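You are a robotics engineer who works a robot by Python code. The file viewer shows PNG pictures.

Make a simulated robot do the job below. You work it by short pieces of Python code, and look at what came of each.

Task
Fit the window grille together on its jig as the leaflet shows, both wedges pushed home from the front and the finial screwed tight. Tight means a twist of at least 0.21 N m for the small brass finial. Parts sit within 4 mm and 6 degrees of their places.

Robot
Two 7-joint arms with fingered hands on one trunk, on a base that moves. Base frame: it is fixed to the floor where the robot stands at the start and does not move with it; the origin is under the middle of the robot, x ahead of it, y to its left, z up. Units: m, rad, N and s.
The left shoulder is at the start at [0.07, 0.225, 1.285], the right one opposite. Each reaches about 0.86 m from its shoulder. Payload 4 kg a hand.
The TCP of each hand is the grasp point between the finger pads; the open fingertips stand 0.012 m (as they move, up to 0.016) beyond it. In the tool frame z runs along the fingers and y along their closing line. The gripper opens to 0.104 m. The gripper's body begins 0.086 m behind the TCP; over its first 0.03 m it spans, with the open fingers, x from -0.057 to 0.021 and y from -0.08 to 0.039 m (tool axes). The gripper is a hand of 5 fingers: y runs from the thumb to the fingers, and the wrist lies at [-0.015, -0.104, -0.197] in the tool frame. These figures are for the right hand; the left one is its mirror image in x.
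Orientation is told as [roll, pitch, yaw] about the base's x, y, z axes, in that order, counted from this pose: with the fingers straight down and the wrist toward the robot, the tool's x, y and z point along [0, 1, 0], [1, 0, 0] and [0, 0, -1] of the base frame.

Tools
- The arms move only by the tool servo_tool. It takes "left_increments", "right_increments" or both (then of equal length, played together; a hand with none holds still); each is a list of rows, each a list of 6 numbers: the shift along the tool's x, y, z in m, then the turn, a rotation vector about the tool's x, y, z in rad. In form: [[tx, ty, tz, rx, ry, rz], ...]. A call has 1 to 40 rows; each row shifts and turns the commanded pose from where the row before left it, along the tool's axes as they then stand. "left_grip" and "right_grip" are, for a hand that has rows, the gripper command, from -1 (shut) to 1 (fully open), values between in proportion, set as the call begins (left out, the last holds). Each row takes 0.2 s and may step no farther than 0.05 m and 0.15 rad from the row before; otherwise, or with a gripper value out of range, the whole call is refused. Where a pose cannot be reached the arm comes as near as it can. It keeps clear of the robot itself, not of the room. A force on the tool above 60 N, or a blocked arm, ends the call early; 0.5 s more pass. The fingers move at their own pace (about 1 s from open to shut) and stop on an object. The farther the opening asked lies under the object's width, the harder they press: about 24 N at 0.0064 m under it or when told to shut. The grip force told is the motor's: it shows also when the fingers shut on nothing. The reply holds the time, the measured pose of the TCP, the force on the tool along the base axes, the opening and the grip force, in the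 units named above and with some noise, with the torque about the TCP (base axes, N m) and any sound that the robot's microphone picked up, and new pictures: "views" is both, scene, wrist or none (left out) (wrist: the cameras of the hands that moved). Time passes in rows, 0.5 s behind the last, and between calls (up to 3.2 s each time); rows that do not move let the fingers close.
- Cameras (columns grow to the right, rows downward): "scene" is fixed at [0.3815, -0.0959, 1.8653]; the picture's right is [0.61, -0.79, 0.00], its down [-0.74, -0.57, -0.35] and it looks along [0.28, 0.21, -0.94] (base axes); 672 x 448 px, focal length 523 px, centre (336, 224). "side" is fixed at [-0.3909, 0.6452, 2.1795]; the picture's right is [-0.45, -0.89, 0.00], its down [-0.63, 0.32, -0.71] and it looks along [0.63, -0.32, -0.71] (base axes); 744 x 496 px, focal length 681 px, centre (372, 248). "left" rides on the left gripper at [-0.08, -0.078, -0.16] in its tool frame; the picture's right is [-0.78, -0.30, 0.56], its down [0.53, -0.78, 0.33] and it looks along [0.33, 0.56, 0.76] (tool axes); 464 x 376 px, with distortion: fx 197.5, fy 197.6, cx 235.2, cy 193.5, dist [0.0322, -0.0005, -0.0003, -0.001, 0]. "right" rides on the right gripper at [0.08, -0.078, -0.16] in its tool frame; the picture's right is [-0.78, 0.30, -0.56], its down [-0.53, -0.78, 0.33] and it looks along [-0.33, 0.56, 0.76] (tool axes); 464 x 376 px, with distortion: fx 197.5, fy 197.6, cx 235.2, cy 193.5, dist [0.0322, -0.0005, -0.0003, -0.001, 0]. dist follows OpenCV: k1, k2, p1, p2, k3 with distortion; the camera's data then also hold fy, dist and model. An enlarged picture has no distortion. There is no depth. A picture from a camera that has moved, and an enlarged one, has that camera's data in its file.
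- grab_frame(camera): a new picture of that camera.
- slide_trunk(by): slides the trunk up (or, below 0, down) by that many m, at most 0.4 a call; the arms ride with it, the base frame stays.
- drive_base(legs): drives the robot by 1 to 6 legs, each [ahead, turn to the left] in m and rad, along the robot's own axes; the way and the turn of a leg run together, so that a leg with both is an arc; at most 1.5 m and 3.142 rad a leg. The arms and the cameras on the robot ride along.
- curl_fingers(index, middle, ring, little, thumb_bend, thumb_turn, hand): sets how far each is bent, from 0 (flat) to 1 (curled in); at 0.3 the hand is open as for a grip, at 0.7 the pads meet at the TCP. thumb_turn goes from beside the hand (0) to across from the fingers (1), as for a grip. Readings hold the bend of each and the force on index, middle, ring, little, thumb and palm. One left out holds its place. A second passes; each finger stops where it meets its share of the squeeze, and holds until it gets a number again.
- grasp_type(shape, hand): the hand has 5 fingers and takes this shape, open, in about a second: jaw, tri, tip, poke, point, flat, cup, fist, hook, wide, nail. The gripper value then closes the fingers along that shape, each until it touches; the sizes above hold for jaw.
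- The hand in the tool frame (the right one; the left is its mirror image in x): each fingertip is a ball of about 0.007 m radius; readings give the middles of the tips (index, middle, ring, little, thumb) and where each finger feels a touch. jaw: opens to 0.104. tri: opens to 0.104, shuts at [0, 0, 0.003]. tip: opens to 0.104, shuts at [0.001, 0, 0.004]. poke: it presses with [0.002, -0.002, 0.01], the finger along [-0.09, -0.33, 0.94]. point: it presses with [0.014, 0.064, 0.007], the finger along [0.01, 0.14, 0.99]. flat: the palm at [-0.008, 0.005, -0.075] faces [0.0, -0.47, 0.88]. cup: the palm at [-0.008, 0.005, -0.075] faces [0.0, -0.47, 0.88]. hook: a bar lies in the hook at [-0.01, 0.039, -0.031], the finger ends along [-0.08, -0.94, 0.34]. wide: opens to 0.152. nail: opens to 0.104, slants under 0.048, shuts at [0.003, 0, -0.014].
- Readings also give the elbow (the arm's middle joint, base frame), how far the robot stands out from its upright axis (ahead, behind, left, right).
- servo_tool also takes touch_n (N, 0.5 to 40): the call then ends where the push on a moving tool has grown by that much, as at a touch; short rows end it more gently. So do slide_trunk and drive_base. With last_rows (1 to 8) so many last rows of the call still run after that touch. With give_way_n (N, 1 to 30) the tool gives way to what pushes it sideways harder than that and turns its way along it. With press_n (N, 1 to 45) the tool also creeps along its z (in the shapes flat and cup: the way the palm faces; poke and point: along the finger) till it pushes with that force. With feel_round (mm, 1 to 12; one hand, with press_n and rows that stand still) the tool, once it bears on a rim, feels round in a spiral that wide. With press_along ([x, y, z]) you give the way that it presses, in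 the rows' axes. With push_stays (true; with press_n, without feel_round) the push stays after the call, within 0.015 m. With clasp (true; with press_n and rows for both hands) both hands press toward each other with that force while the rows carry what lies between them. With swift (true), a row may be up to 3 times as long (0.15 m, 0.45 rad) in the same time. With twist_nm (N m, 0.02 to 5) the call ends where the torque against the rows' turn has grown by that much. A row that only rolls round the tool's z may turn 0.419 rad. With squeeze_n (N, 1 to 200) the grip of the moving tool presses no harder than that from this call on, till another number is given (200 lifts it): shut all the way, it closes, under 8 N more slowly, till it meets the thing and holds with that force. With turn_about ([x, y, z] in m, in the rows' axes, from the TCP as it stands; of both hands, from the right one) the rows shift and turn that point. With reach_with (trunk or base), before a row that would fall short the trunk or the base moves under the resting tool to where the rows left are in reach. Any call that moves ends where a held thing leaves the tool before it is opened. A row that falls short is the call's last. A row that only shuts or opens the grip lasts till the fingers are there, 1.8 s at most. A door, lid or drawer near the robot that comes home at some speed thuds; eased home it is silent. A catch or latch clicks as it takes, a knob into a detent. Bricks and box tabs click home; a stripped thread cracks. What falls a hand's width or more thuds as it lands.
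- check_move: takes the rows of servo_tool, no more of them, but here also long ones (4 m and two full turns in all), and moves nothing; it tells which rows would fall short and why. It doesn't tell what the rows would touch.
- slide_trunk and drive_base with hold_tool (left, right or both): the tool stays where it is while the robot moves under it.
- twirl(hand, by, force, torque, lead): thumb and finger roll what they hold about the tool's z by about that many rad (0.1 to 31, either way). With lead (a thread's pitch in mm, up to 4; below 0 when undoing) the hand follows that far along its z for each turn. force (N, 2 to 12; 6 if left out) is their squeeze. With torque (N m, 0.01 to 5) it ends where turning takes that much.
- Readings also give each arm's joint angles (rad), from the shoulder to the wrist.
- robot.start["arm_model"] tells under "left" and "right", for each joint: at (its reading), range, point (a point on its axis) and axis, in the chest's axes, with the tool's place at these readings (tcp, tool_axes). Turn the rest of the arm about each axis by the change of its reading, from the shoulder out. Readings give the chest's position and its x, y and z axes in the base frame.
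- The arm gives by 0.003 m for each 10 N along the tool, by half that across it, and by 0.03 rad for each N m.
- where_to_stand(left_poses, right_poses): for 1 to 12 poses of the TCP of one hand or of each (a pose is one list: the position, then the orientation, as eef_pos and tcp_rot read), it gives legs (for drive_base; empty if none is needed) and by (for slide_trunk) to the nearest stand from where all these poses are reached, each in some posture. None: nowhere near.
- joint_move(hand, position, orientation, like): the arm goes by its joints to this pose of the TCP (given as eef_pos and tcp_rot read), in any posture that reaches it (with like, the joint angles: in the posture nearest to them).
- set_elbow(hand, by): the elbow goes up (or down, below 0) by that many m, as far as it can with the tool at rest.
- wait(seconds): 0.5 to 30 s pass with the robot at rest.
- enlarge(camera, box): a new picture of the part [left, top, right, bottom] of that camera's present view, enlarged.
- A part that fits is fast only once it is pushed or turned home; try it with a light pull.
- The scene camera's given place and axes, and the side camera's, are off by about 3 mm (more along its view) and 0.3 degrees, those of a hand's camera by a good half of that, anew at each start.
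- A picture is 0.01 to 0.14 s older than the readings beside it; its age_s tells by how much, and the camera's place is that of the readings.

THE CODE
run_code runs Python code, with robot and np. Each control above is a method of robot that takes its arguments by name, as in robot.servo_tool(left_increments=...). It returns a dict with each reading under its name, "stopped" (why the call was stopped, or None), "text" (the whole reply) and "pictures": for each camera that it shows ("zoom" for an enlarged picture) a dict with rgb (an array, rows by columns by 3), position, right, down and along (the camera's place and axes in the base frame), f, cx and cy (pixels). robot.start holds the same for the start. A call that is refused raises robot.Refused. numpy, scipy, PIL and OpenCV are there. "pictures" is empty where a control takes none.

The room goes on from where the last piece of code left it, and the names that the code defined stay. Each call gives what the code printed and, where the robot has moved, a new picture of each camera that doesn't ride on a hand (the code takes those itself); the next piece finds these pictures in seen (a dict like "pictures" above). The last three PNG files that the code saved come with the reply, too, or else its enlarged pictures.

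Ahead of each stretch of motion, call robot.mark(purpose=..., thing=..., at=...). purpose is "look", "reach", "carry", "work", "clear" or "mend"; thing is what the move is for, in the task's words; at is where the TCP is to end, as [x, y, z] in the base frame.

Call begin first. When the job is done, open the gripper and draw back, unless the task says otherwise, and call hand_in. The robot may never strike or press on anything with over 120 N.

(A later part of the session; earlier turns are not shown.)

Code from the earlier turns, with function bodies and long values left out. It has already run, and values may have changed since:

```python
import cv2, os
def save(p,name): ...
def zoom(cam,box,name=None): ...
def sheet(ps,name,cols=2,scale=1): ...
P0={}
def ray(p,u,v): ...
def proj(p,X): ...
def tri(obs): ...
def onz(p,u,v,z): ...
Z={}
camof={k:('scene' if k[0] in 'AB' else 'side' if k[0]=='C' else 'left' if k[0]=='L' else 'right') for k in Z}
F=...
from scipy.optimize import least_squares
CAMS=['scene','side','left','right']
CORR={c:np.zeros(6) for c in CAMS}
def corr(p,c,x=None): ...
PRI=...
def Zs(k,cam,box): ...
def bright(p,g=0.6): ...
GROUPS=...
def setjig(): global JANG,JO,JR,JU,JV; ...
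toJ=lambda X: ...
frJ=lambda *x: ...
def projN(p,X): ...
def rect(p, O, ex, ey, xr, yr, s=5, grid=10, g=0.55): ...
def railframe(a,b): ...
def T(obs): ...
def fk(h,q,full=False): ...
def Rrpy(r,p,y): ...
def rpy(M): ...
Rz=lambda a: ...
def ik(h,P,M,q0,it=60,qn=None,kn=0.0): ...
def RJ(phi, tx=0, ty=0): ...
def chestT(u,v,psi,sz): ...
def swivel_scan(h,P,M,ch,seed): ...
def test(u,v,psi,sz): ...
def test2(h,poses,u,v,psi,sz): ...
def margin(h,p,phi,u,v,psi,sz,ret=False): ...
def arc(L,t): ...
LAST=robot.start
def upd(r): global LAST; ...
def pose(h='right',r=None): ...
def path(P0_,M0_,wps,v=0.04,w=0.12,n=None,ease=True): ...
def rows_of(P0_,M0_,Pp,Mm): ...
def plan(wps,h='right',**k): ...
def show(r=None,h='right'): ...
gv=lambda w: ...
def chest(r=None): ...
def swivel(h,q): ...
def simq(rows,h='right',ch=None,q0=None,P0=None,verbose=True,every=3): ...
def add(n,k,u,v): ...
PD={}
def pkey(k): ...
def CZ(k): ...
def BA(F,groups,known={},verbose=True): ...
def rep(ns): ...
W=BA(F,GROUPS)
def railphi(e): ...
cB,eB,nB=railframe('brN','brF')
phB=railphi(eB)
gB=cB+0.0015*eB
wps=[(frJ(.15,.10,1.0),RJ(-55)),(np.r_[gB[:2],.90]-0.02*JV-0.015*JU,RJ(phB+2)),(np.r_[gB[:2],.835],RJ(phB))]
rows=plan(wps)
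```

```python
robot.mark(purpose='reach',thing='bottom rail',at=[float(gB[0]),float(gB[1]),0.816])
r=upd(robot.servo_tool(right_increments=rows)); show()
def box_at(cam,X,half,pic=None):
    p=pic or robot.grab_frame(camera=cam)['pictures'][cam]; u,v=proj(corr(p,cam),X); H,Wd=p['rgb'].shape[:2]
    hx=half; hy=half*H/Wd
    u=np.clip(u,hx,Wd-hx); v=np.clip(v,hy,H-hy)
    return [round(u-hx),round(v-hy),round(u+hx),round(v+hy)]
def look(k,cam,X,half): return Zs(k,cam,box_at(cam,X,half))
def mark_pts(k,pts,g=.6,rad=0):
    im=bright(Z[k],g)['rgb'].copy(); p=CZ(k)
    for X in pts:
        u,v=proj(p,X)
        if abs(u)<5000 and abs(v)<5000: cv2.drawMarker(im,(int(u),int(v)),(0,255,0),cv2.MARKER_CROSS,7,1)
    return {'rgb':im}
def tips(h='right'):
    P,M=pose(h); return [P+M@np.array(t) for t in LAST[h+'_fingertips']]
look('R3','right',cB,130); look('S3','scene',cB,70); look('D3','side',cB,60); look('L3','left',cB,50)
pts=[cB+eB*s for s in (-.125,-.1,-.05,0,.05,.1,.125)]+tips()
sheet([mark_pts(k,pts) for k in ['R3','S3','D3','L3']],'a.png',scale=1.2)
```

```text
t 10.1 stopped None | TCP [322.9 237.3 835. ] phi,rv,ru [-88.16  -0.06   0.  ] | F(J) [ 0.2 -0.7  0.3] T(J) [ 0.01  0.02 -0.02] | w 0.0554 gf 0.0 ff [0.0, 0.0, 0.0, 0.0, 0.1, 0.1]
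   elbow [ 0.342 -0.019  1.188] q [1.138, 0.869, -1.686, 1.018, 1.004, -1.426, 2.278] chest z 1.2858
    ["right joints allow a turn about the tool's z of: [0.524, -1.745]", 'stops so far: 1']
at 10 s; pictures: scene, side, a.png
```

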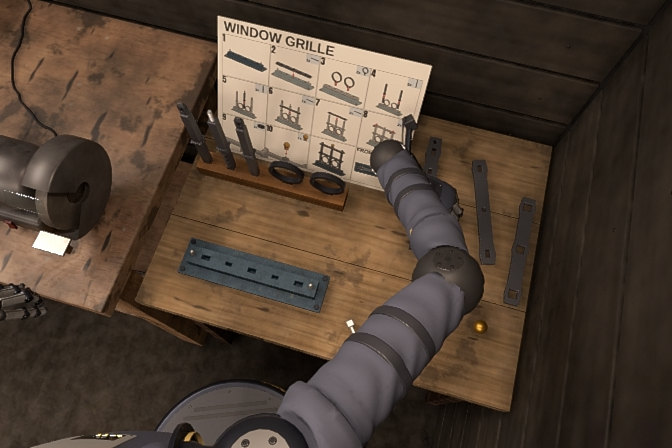

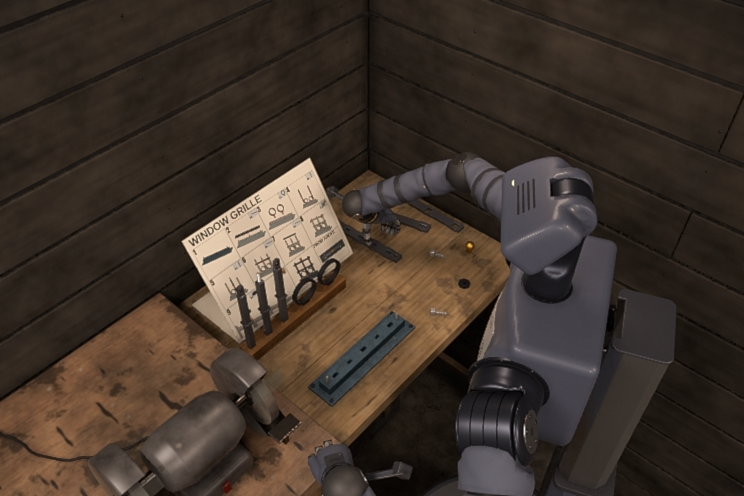

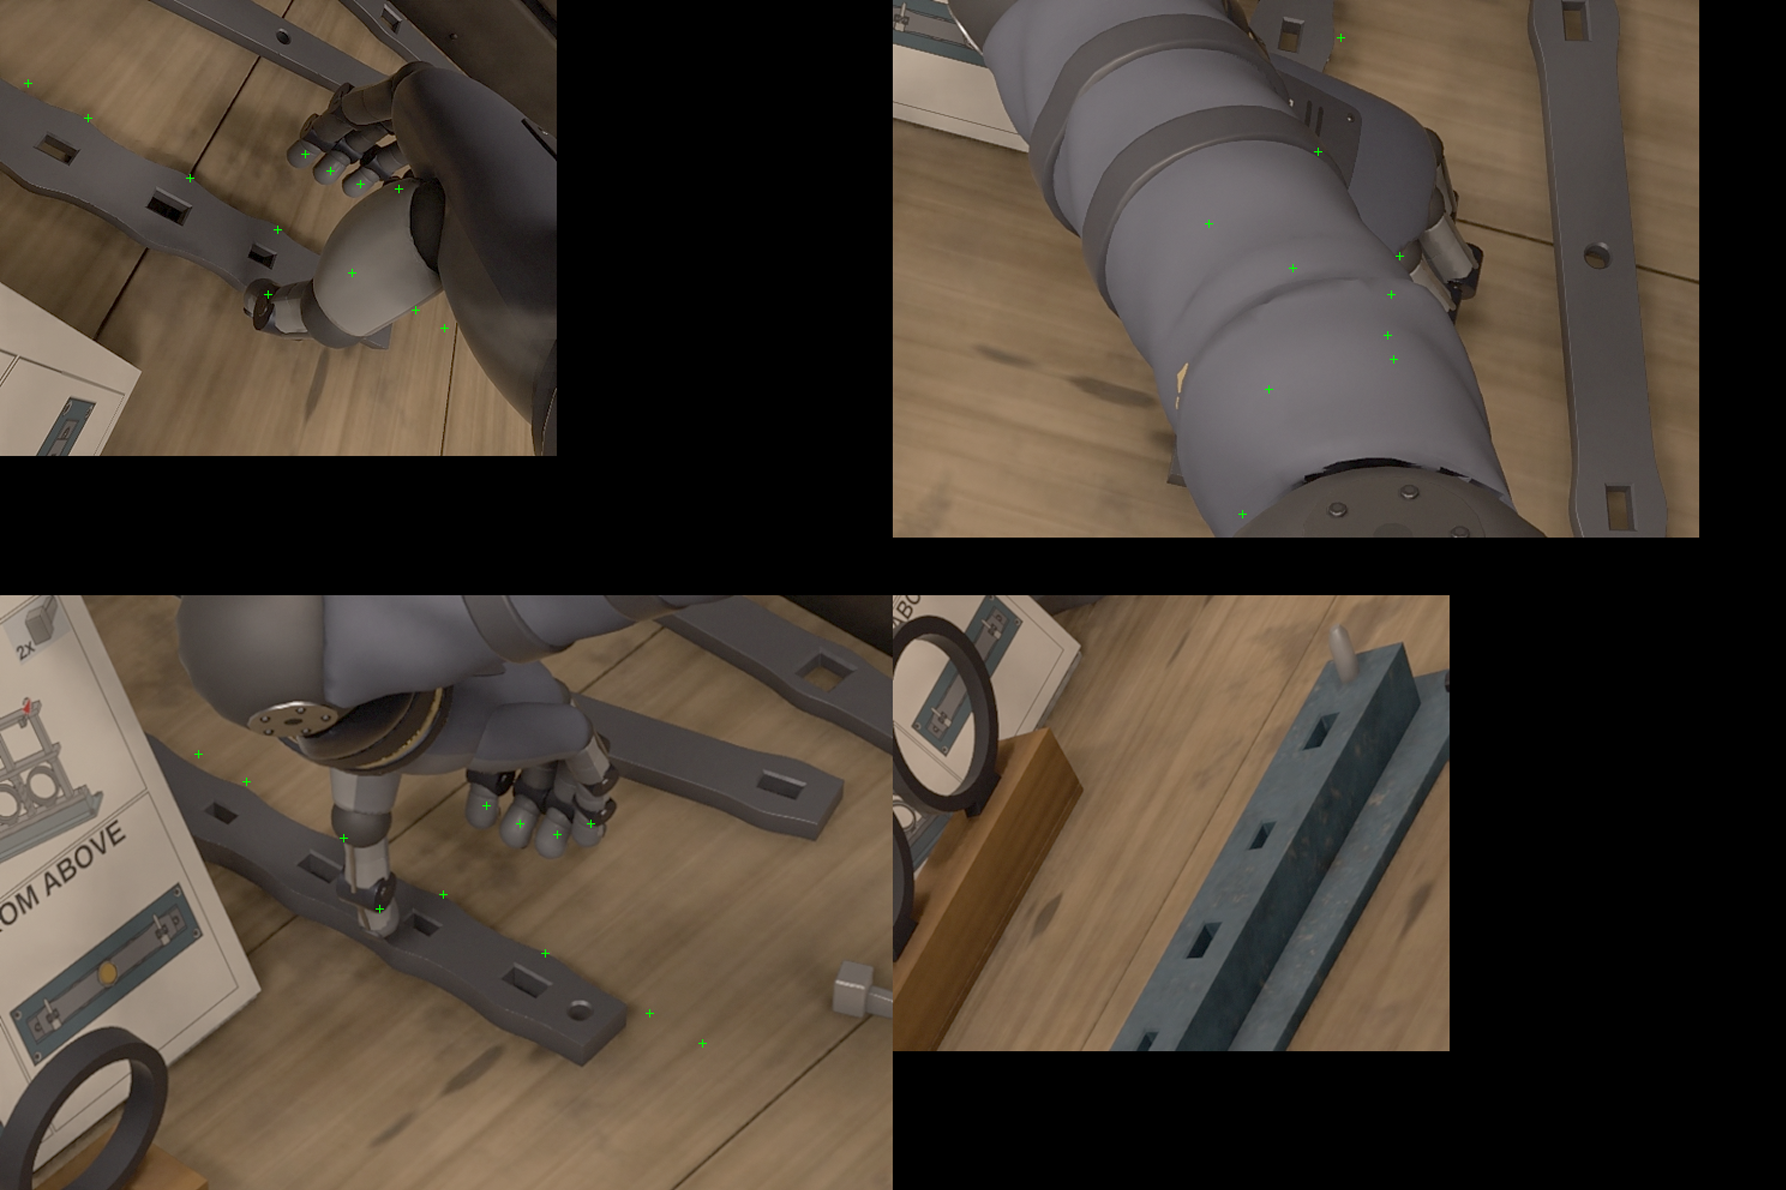

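```python
Zs('S4','scene',[400,125,475,175]); Zs('R4','right',[0,60,260,290])
now={c:robot.grab_frame(camera=c)['pictures'][c] for c in ['scene','side']}
d=[{'rgb':np.clip(np.abs(now[c]['rgb'].astype(int)-P0[c]['rgb'].astype(int))*4,0,255).astype(np.uint8)} for c in now]
sheet(d,'a.png')
O=frJ(0,0,.8137)
sheet([rect(CZ(k),O,JU,JV,(260,370),(110,440),s=4) for k in ['S4','R4','D3']],'b.png',cols=3)
```

```text
at 10 s; pictures: a.png, b.png
```

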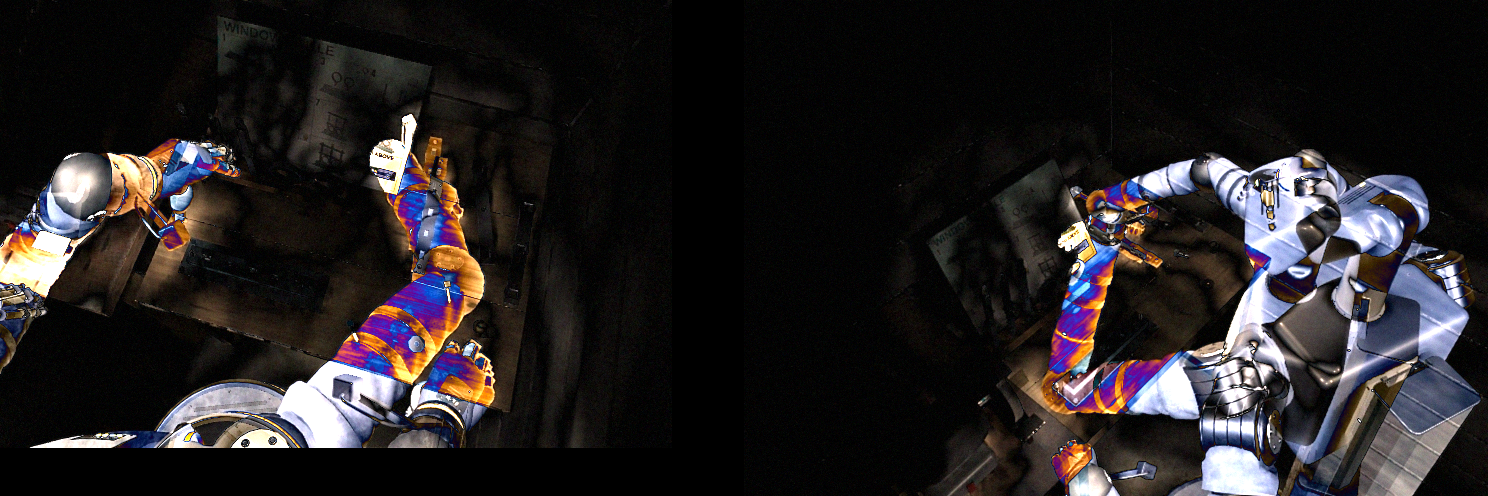

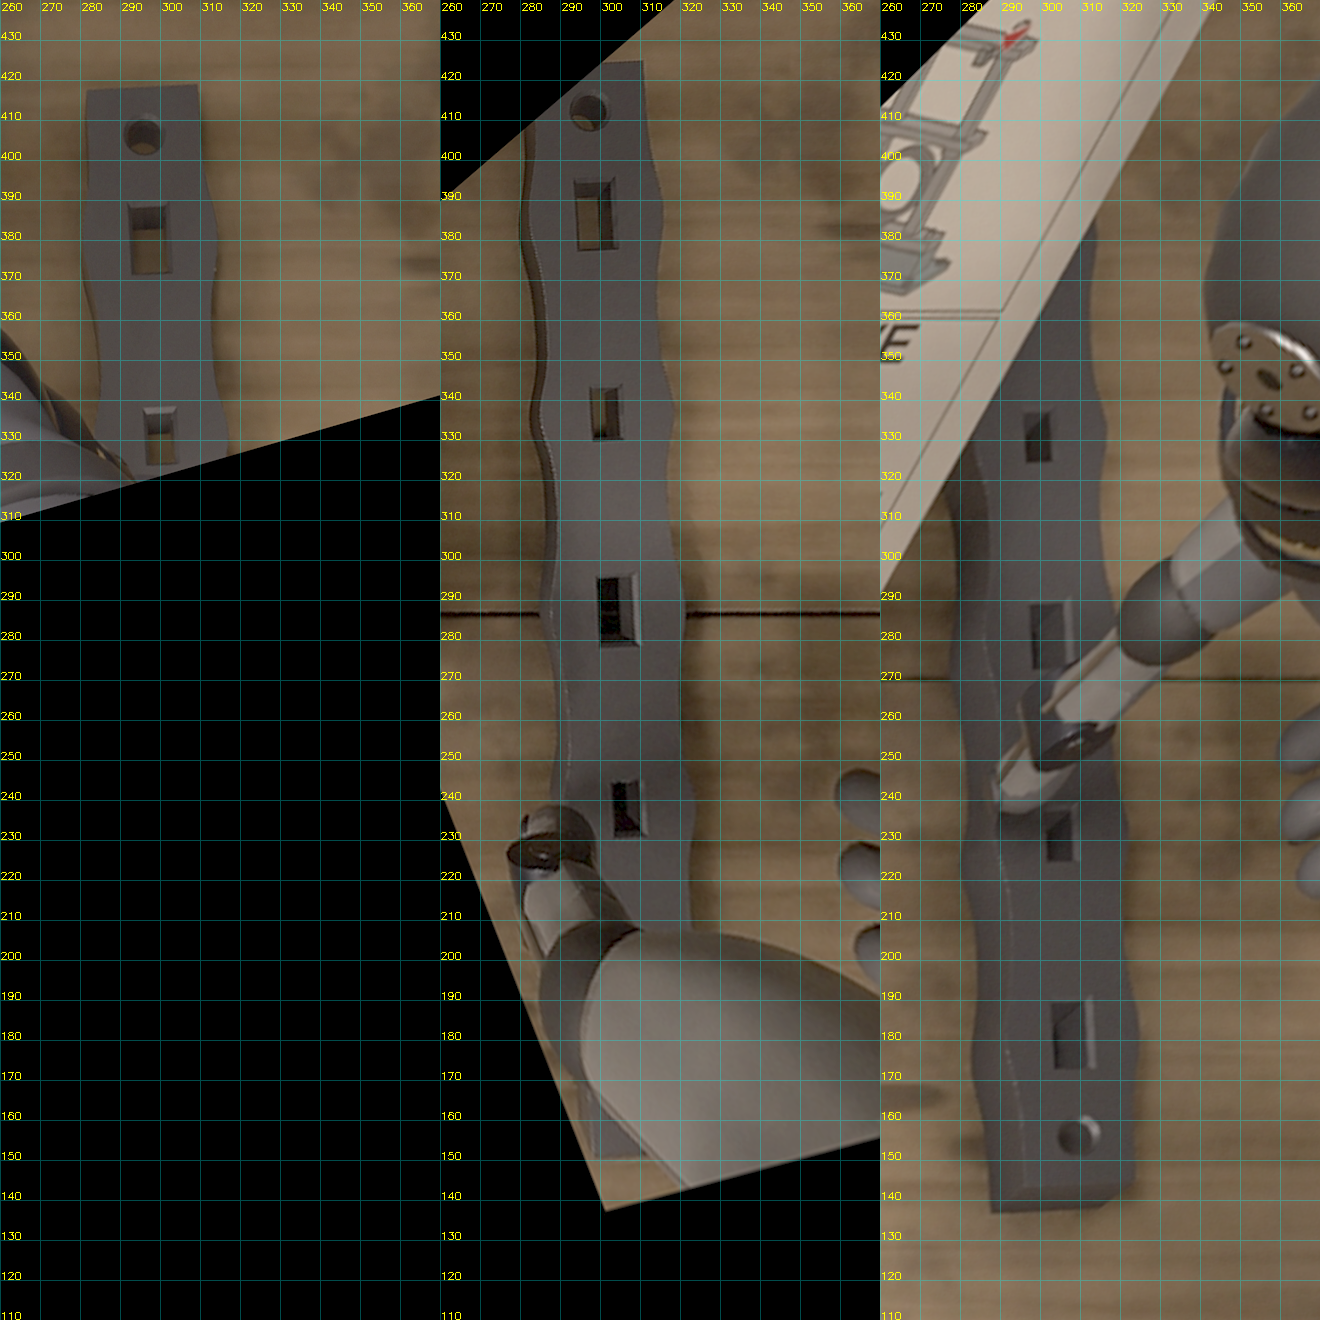

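```python
P,M=pose()
look('R5','right',P+M@[0,0,.004],55); look('D5','side',P,28); Zs('R6','right',[130,20,360,200]); 
sheet([mark_pts('R5',tips()),mark_pts('R4',[])],'a.png',scale=2)
sheet([mark_pts('D5',tips())],'b.png',cols=1,scale=2)
sheet([mark_pts('R6',[W[n] for n in ['trC','trF','mrF','mrC']])],'c.png',cols=1,scale=2.5)
for t in tips(): print(proj(CZ('R5'),t)*2,proj(CZ('D5'),t)*2)
print(LAST['right_fingertips'])
```

```text
[508.3402 124.5633] [914.3708 331.313 ]
[606.8359 188.6061] [1032.8821  394.0821]
[722.5328 241.7749] [1166.0089  436.3713]
[872.8831 257.6531] [1285.8037  393.7171]
[361.3624 670.993 ] [533.7143 700.2643]
[[0.0057, 0.0353, 0.0047], [-0.0108, 0.0352, 0.004], [-0.0283, 0.0361, 0.0003], [-0.0427, 0.038, -0.0134], [0.0002, -0.0359, 0.0031]]
at 10 s; pictures: a.png, b.png, c.png
```

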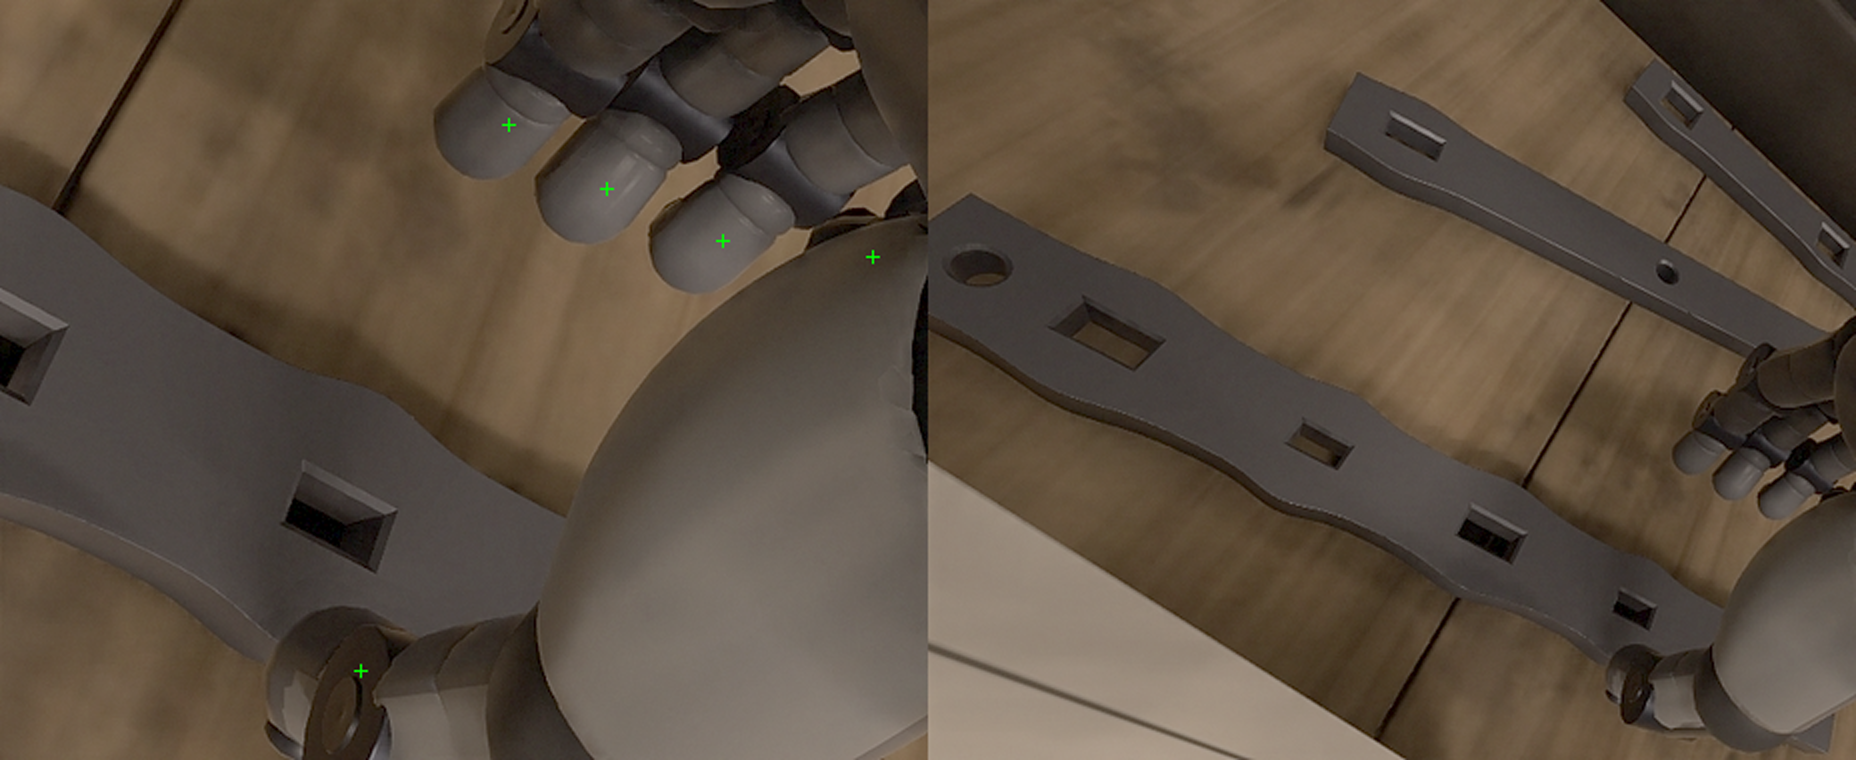

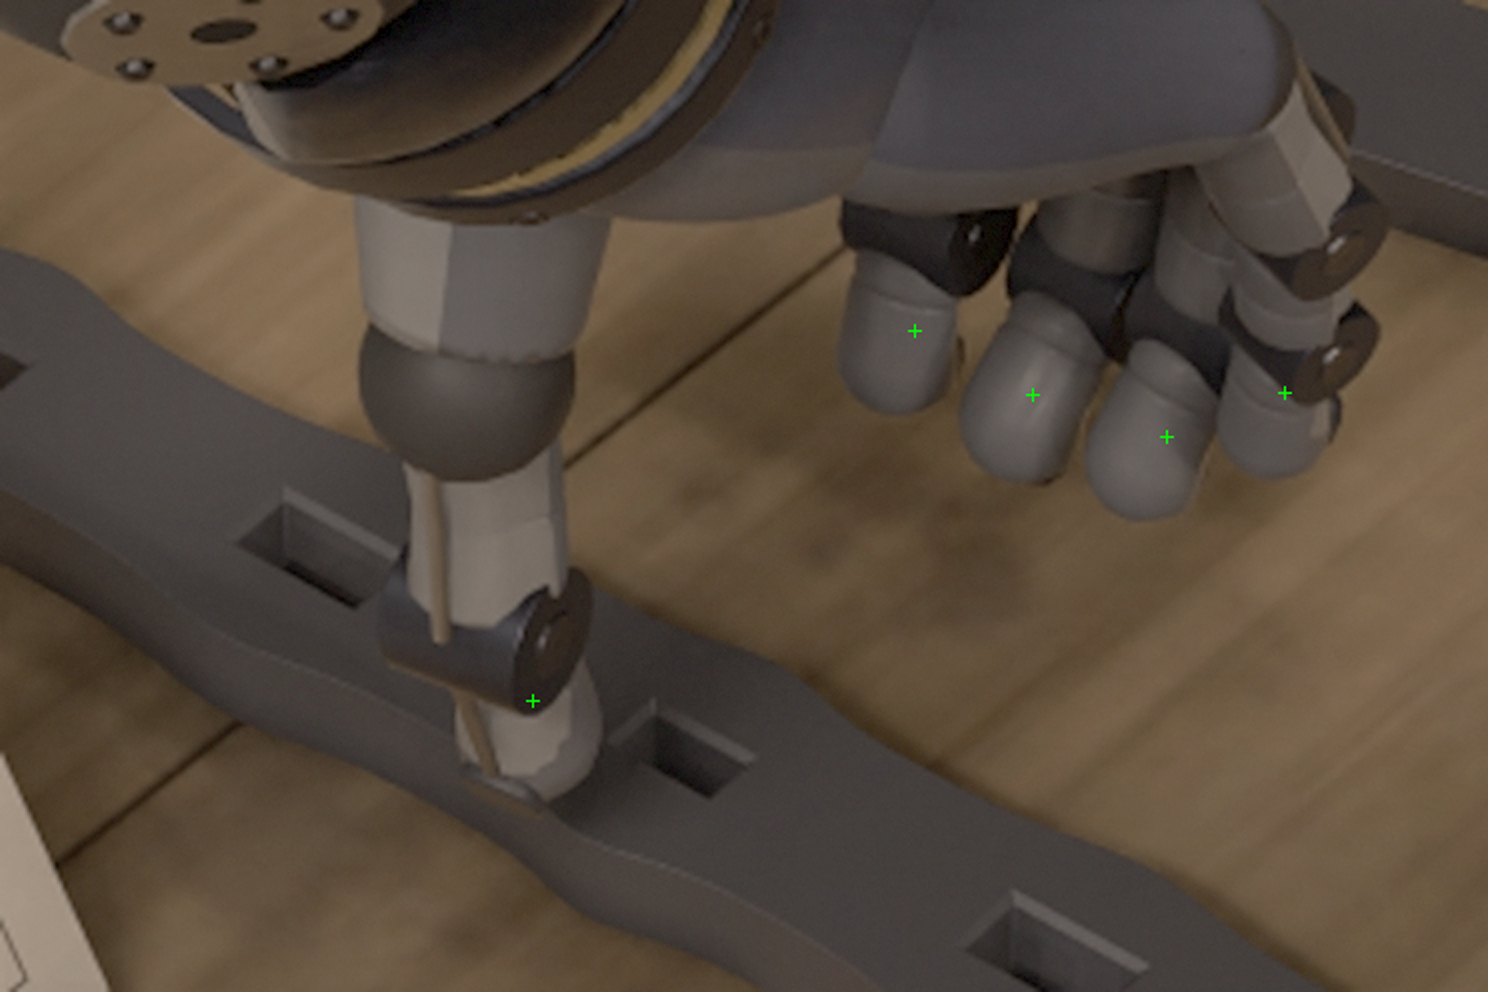

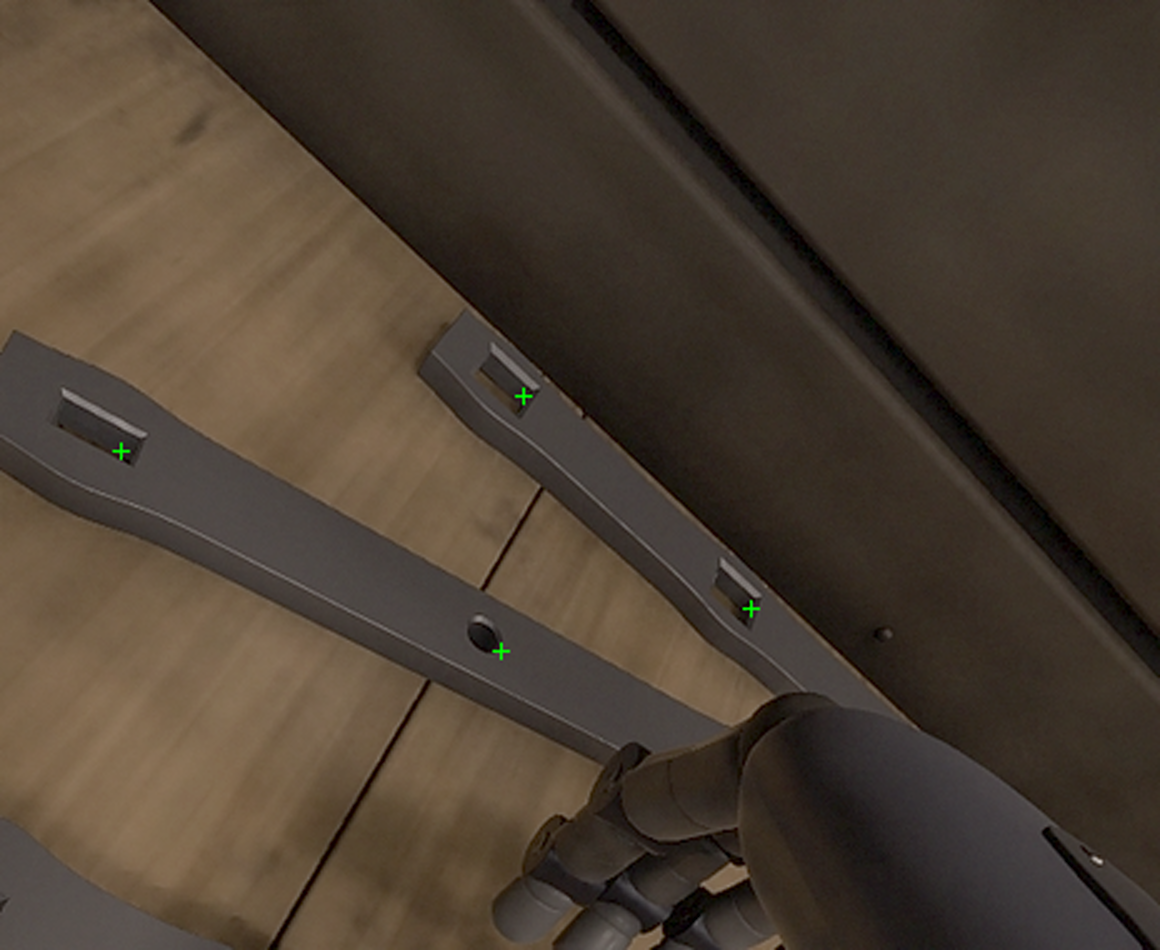

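```python
for n,(u,v) in {'nb125':(979,265),'nb100':(1108.5,333),'nb50':(1320,443.5),'nb0':(1492,534),'nb-50':(1635,608)}.items(): add(n,'R4',(u-928)/2,v/2)
for n,(u,v) in {'nb0':(319,547),'nb-50':(682,749),'nb-100':(1055.5,955.5)}.items(): add(n,'D5',u/2,v/2)
add('nb-125','D3',580/1.2,(1010-595)/1.2); add('nb50','D3',218/1.2,(812-595)/1.2)
for n,(u,v) in {'nb125':(296.2,406.5),'nb100':(297.3,380.5),'nb50':(299.8,331)}.items(): add(n,'S4',*proj(CZ('S4'),frJ(u/1000,v/1000,.8137)))
for n,(u,v) in dict(trC=(484,633),trF=(99,426.5),mrF=(507,378.5),mrC=(737,592)).items(): add(n,'R6',u/2.5,v/2.5)
for n in ['nb-100','nb-125']: W[n]=onz(CZ(F[n][0][0]),*F[n][0][1:],.8137)
GROUPS[3]=['brN','brF','nb125','nb100','nb50','nb0','nb-50','nb-100','nb-125']
W=BA(F,GROUPS); rep([n for n in W if n[:2] in('nb','tr','mr','pi','h3','rk','st')])
for t in tips(): print(proj(CZ('R5'),t)*2,proj(CZ('D5'),t)*2)
```

```text
cost 76.1 438 sd h3 [0.7611 0.8342 1.8801]
scene [ 1.8419  0.1329  1.8835  4.0683  0.8271 -3.404 ]
side [ 1.0894 -0.2877 -3.4655 -1.6568 -0.375   0.3603]
left [ 0.0562 -1.3293  1.8922  2.4771  0.1399 -0.2455]
right [-0.2533  1.5082 -2.5009 -3.6104  0.9628  2.6452]
left [-0.1  0.   0.  -0.2  0.2  0.8]
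left [ 0.1 -0.1  0.   0.8 -0.2 -0.9]
right [-0.   0.3 -0.  -1.3  0.3 -0.4]
right [-0.1 -0.5 -0.   1.8 -0.4  0.8]
right [ 0.1  0.2  0.  -0.9  0.3  0.2]
pinR [128.4   1.9 851.4] [0.4, 0.4, 0.1, 0.4, 0.6, 0.4, 0.5]
pinL [-122.9    2.1  851.4] [0.2, 0.0, 0.4, 0.4, 0.5]
trC [436.8 277.2 809.6] [0.2, 0.5, 0.3, 0.2]
h3 [  2.4   2.  832.6] [0.4, 0.2, 0.1, 0.2, 0.1, 0.3]
mrC [528.5 208.9 810. ] [0.6, 0.5, 1.0, 0.4, 0.4]
mrN [528.5 109.2 810. ] [0.3, 0.8, 0.5]
mrF [528.2 309.  810. ] [0.6, 1.3, 1.2, 0.6, 0.4]
trN [463.3 180.3 809.6] [0.3, 0.3, 0.3, 0.1]
trF [410.4 373.1 809.6] [0.3, 0.3, 0.7, 0.3]
stud [-117.3  210.8 1053.6] [1.2, 0.4, 1.0, 1.7]
rkFRt [142.4 190.1 835.4] [0.5, 0.8, 0.8, 0.8]
rkFRb [142.3 190.5 800.6] [0.1, 0.4, 0.5, 0.1]
nb125 [299.9 410.3 811.4] [0.1, 0.1]
nb100 [301.1 384.3 811.4] [0.1, 0.1]
nb50 [303.5 334.5 811.4] [0.5, 0.6, 0.2]
nb0 [306.6 284.6 811.4] [0.1, 0.1]
nb-50 [309.4 234.6 811.4] [0.1, 0.1]
nb-100 [312.1 184.2 811.4] [0.0]
nb-125 [313.6 158.8 811.4] [0.0]
[494.0186 118.6109] [911.0343 346.5774]
[593.9137 183.353 ] [1029.5557  409.3034]
[711.0371 237.0224] [1162.6831  451.5471]
[862.7983 252.8786] [1282.4434  408.8613]
[342.954  671.8131] [530.5013 715.6559]
at 10 s; pictures: none, as the robot has not moved
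```

```python
setjig(); JY=JANG+np.pi/2; print(np.degrees(JANG),JO)
Ccam=np.array([[-.78,.30,-.56],[-.53,-.78,.33],[-.33,.56,.76]]).T; U_,_,V_=np.linalg.svd(Ccam); Ccam=U_@V_
def cambox(P,M,a=.014,b=.014,c0=0.0,c1=-.028):
    return [P+M@(np.array([.08,-.078,-.16])+Ccam@[x,y,z]) for x in(-a,a) for y in(-b,b) for z in(c0,c1)]
Pd,Md=frJ(0,0,0),None
p=Z['R_jig2']; Mc=np.array([p['right'],p['down'],p['along']]).T; Md=Mc@Ccam.T; Pd=p['position']-Md@[.08,-.078,-.16]
P,M=pose()
look('S7','scene',P+M@[.08,-.078,-.16],25); look('D7','side',P+M@[.08,-.078,-.16],25)
sheet([mark_pts('D_h2',cambox(Pd,Md)),mark_pts('S_hand',cambox(*pose('right',robot.start))),mark_pts('S7',cambox(P,M)),mark_pts('D7',cambox(P,M))],'a.png')
LB=toJ(tri([(CZ(k),u,v) for k,u,v in [('Pscene',398,194),('Pright',(1069-835)/1.8,175/1.8),('Pleft',562/1.8,231/1.8)]])[0])
LT=toJ(tri([(CZ(k),u,v) for k,u,v in [('Pscene',432,66),('Pside',310,157),('Pleft',421/1.8,81/1.8)]])[0]); print(LB,LT)
ln=np.array([0,-(LT-LB)[2],(LT-LB)[1]]); ln/=np.linalg.norm(ln)
def leafclear(P,M): return min((toJ(X)-LB)@ln for X in cambox(P,M))
cB,eB,nB=railframe('nb-125','nb125'); phB=railphi(eB); print(toJ(cB),toJ(W['nb0']),phB,'now',leafclear(P,M))
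for ty in (0,-8,8,10):
  for off in (0,.005,.01): print(ty,off,round(leafclear(np.r_[(cB-off*eB)[:2],.813],RJ(phB,0,ty)),4))
print('wall',T([('B2',421,651-448),('R_rail',(1690-928)/2,611/2),('L_rail',838/2,88/2),('C2',518,691-496),('R6',883/2.5,634/2.5)]))
```

```text
-68.25524400283648 [0.5056 0.2132 0.    ]
[0.2454 0.2617 0.8045] [0.2444 0.4083 1.0657]
[0.3041 0.2826 0.8114] [0.304  0.2826 0.8114] -86.87648375622416 now 0.030893887300075282
0 0 -0.0195
0 0.005 -0.0152
0 0.01 -0.0108
-8 0 -0.0454
-8 0.005 -0.041
-8 0.01 -0.0366
8 0 0.0063
8 0.005 0.0106
8 0.01 0.015
10 0 0.0127
10 0.005 0.017
10 0.01 0.0214
wall (array([565.3, 144.6, 813.9]), [0.2, 0.5, 0.5, 0.3, 0.4])
at 10 s; pictures: a.png
```

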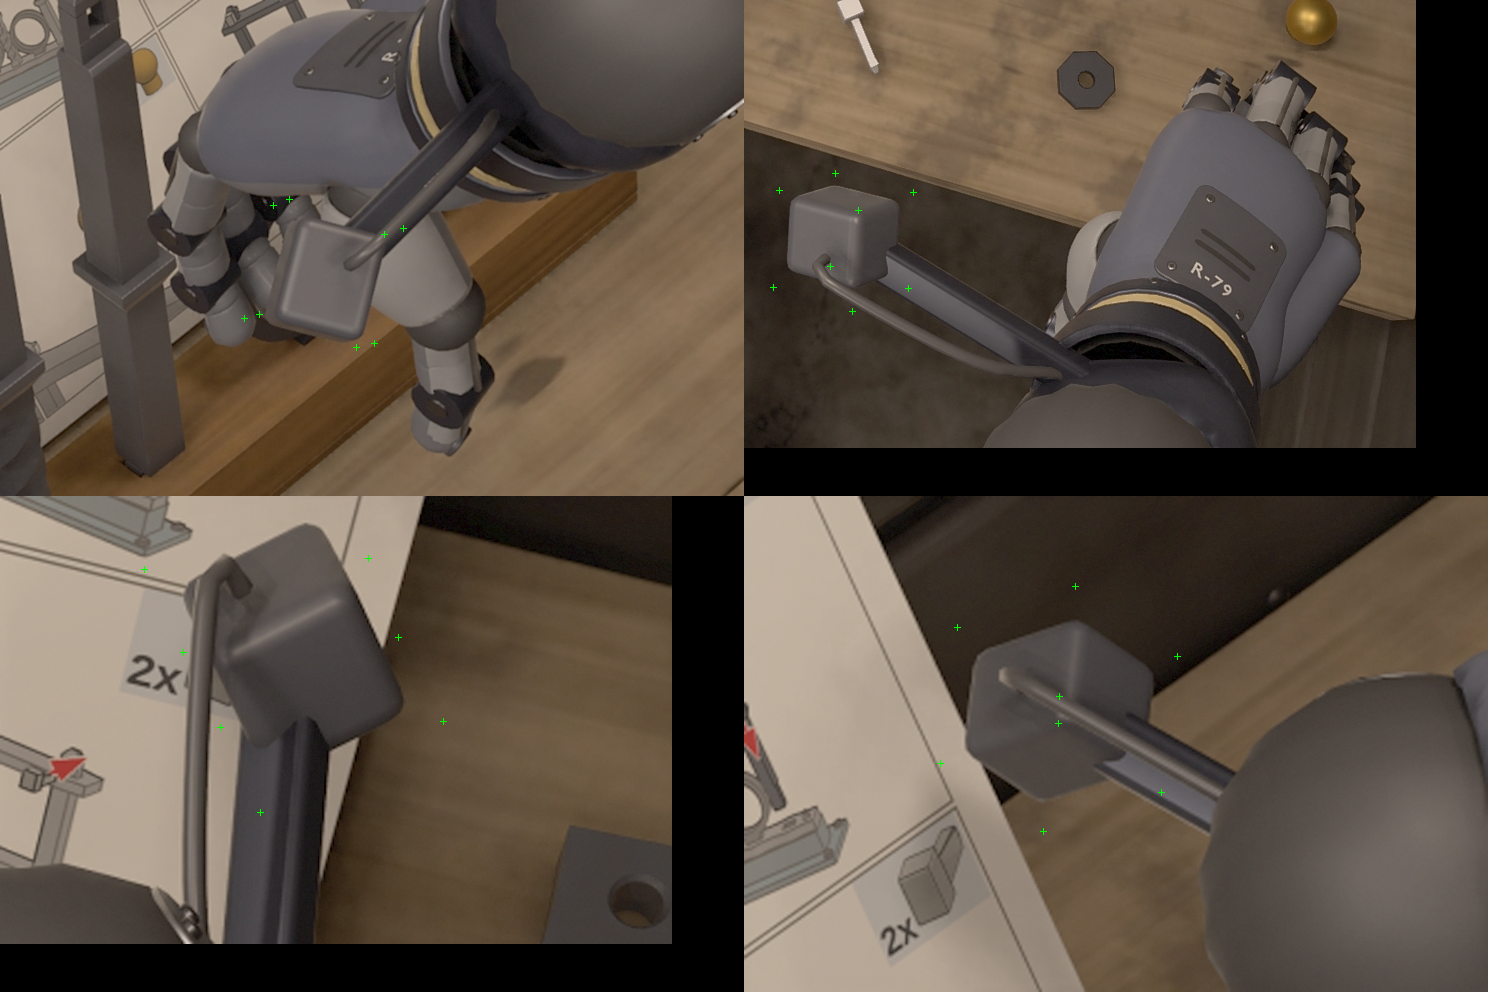

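```python
def go(wps,grip=None,v=0.04,w=0.12,n=None,pad=0,ease=True,quiet=False,**kw):
    rows=plan(wps,v=v,w=w,n=n,ease=ease)+[[0.]*6]*pad
    if grip is not None: kw['right_grip']=grip
    r=upd(robot.servo_tool(right_increments=rows,**kw))
    if not quiet: show(r)
    return r
def still(n,grip=None,**kw):
    if grip is not None: kw['right_grip']=grip
    r=upd(robot.servo_tool(right_increments=[[0.]*6]*n,**kw)); show(r); return r
at=lambda P:[float(x) for x in P]
MB=RJ(phB,-2,9); gB=cB-0.003*eB
XY=lambda g,z: np.r_[g[:2],z]
robot.mark(purpose='reach',thing='bottom rail',at=at(XY(gB,.812)))
r=go([(XY(gB-0.012*eB,.834),MB),(XY(gB,.819),MB)],v=.02)
r=go([(XY(gB,.805),MB)],v=.002,ease=False,touch_n=3)
print(r['right_fingertips'],[toJ(t).round(4) for t in tips()])
look('R5','right',pose()[0],70); look('D5','side',pose()[0],30)
sheet([mark_pts('R5',tips()+[W['nb0'],W['nb50']]),mark_pts('D5',tips())],'a.png',scale=1.3)
```

```text
t 11.5 stopped None | TCP [303.6 278.3 819.6] phi,rv,ru [-86.68  -1.45   8.97] | F(J) [-0.2 -0.1 -0.2] T(J) [ 0.01 -0.02  0.03] | w 0.0554 gf 0.1 ff [0.0, 0.0, 0.1, 0.0, 0.1, 0.1]
   elbow [ 0.306 -0.016  1.168] q [1.105, 0.754, -1.681, 0.862, 0.892, -1.306, 2.358] chest z 1.2857
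    ["right joints allow a turn about the tool's z of: [0.524, -2.793]", 'stops so far: 1']
t 13.2 stopped stopped in row 6 (right hand): the force on the tool changed by as much as was asked; the commanded pose now lies on the row's line, as far along as the tool got | TCP [305.  279.6 813.1] phi,rv,ru [-86.68  -1.45   8.97] | F(J) [-0.3  0.1  0.9] T(J) [ 0.   -0.04  0.01] | w 0.0557 gf 0.1 ff [0.0, 0.4, 0.1, 0.0, 0.1, 0.0]
   elbow [ 0.303 -0.016  1.168] q [1.093, 0.742, -1.677, 0.834, 0.89, -1.29, 2.353] chest z 1.2857
    ["right joints allow a turn about the tool's z of: [0.349, -2.793]", 'stops so far: 1', "stopped in row 6 (right hand): the force on the tool changed by as much as was asked; the commanded pose now lies on the row's line, as far along as the tool got"]
[[0.0057, 0.0353, 0.0047], [-0.0108, 0.0352, 0.004], [-0.0283, 0.0361, 0.0003], [-0.0427, 0.038, -0.0134], [0.0002, -0.0359, 0.0031]] [array([0.34  , 0.2878, 0.8105]), array([0.3408, 0.2714, 0.8087]), array([0.3426, 0.2536, 0.8097]), array([0.345 , 0.2374, 0.821 ]), array([0.2692, 0.2784, 0.8088])]
at 13 s; pictures: scene, side, a.png
```

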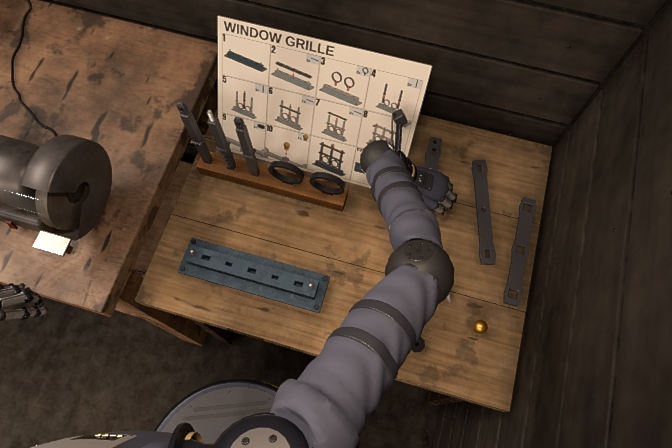

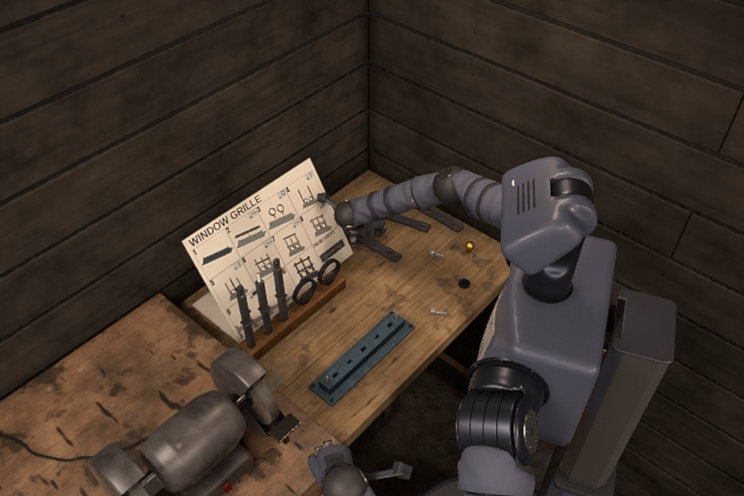

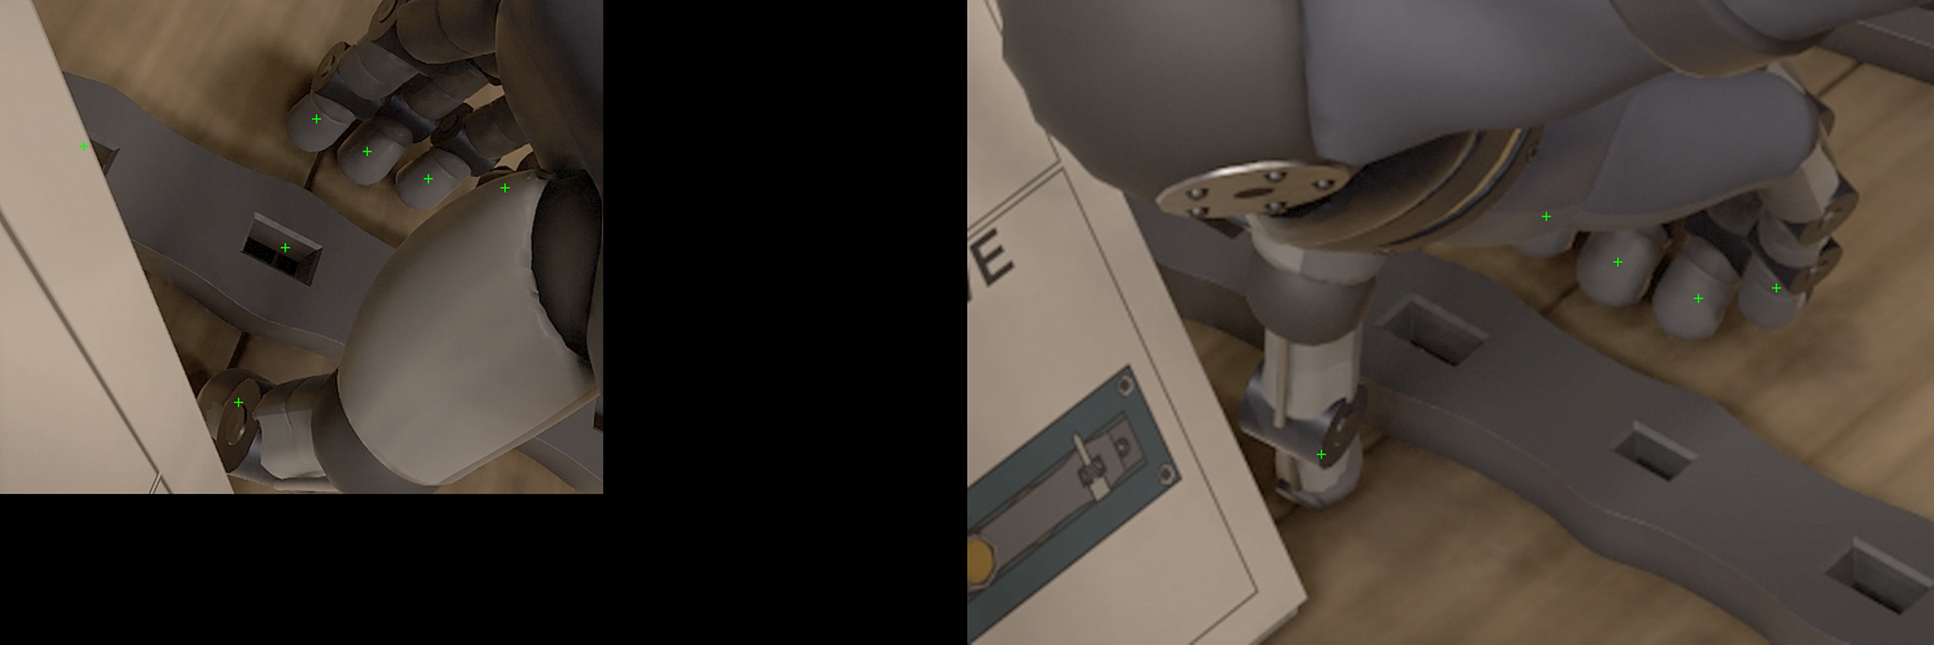

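```python
r=still(1,grip=-1)
print(r['text'])
print([toJ(t).round(4) for t in tips()])
look('R5','right',pose()[0],70); look('D5','side',pose()[0],30)
sheet([mark_pts('R5',tips()+[W['nb0'],W['nb50']]),mark_pts('D5',tips())],'a.png',scale=1.3)
```

```text
t 13.8 stopped None | TCP [305.1 279.5 813.1] phi,rv,ru [-86.68  -1.45   9.03] | F(J) [-0.4 -0.1  1.4] T(J) [-0.01 -0.02 -0.01] | w 0.0415 gf 0.0 ff [0.1, 0.8, 0.0, 0.0, 0.0, 0.0]
   elbow [ 0.303 -0.016  1.168] q [1.093, 0.742, -1.677, 0.834, 0.89, -1.292, 2.353] chest z 1.2857
    ["right joints allow a turn about the tool's z of: [0.349, -2.793]", 'stops so far: 1']
t: 13.8
left_eef_pos: [0.1568, 0.4281, 0.9659]
left_tcp_rot: [0.003, 0.002, -0.199]
left_wrist_force: [-0.2, 0.0, -0.1]
left_mean force: [0.01, -0.12, -0.1]
left_ft_torque: [-0.02, -0.01, 0.01]
left_width: 0.1037
left_grip_force: 0.0
left_shape: jaw
left_bend: [0.3, 0.3, 0.3, 0.3, 0.3, 0.97]
left_finger forces: [0.0, 0.0, 0.1, 0.0, 0.0, 0.0]
left_fingertips: [[-0.006, 0.0576, 0.0028], [0.0115, 0.059, 0.0043], [0.0283, 0.0599, 0.0], [0.0431, 0.0565, -0.0184], [-0.0012, -0.0593, 0.0023]]
left_joint angles: [-0.426, 1.018, 0.138, 2.438, 1.187, -1.126, -0.332]
left_elbow: [-0.248, 0.4113, 1.1217]
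right_eef_pos: [0.8783, 0.0334, 0.8131]
right_tcp_rot: [0.156, -0.034, -1.138]
right_wrist_force: [-0.2, 0.3, 1.4]
right_mean force: [-0.18, 0.12, 0.86]
right_ft_torque: [-0.02, 0.0, -0.01]
right_width: 0.0415
right_grip_force: 0.0
right_shape: jaw
right_bend: [0.55, 0.55, 0.55, 0.57, 0.53, 1.0]
right_finger forces: [0.1, 0.8, 0.0, 0.0, 0.0, 0.0]
right_fingertips: [[0.006, 0.0265, 0.0044], [-0.0103, 0.0266, 0.004], [-0.0266, 0.0268, 0.0002], [-0.043, 0.027, -0.0129], [0.0001, -0.0289, 0.0028]]
right_touch: [-, [-0.0151, 0.0251, 0.0123], -, -, -]
right_joint angles: [1.093, 0.742, -1.677, 0.834, 0.89, -1.292, 2.353]
right_elbow: [0.6029, -0.0741, 1.1675]
right joints allow a turn about the tool's z of: [0.349, -2.793]
trunk travel left (down, up): [-0.78, 0.16]
robot x, y, heading: [0.092, 0.0376, 0.759]
stands out: [0.613, 0.27, 0.589, 0.601]
chest position: [0.0912, 0.0363, 1.2857]
chest axes: [[0.7244, 0.6894, 0.0], [-0.6894, 0.7244, 0.0], [0.0, 0.0, 1.0]]
stops so far: 1
[array([0.3313, 0.2876, 0.8106]), array([0.3323, 0.2714, 0.8085]), array([0.3334, 0.2548, 0.8097]), array([0.3342, 0.2366, 0.8201]), array([0.2763, 0.2785, 0.8094])]
at 14 s; pictures: scene, side, a.png
```

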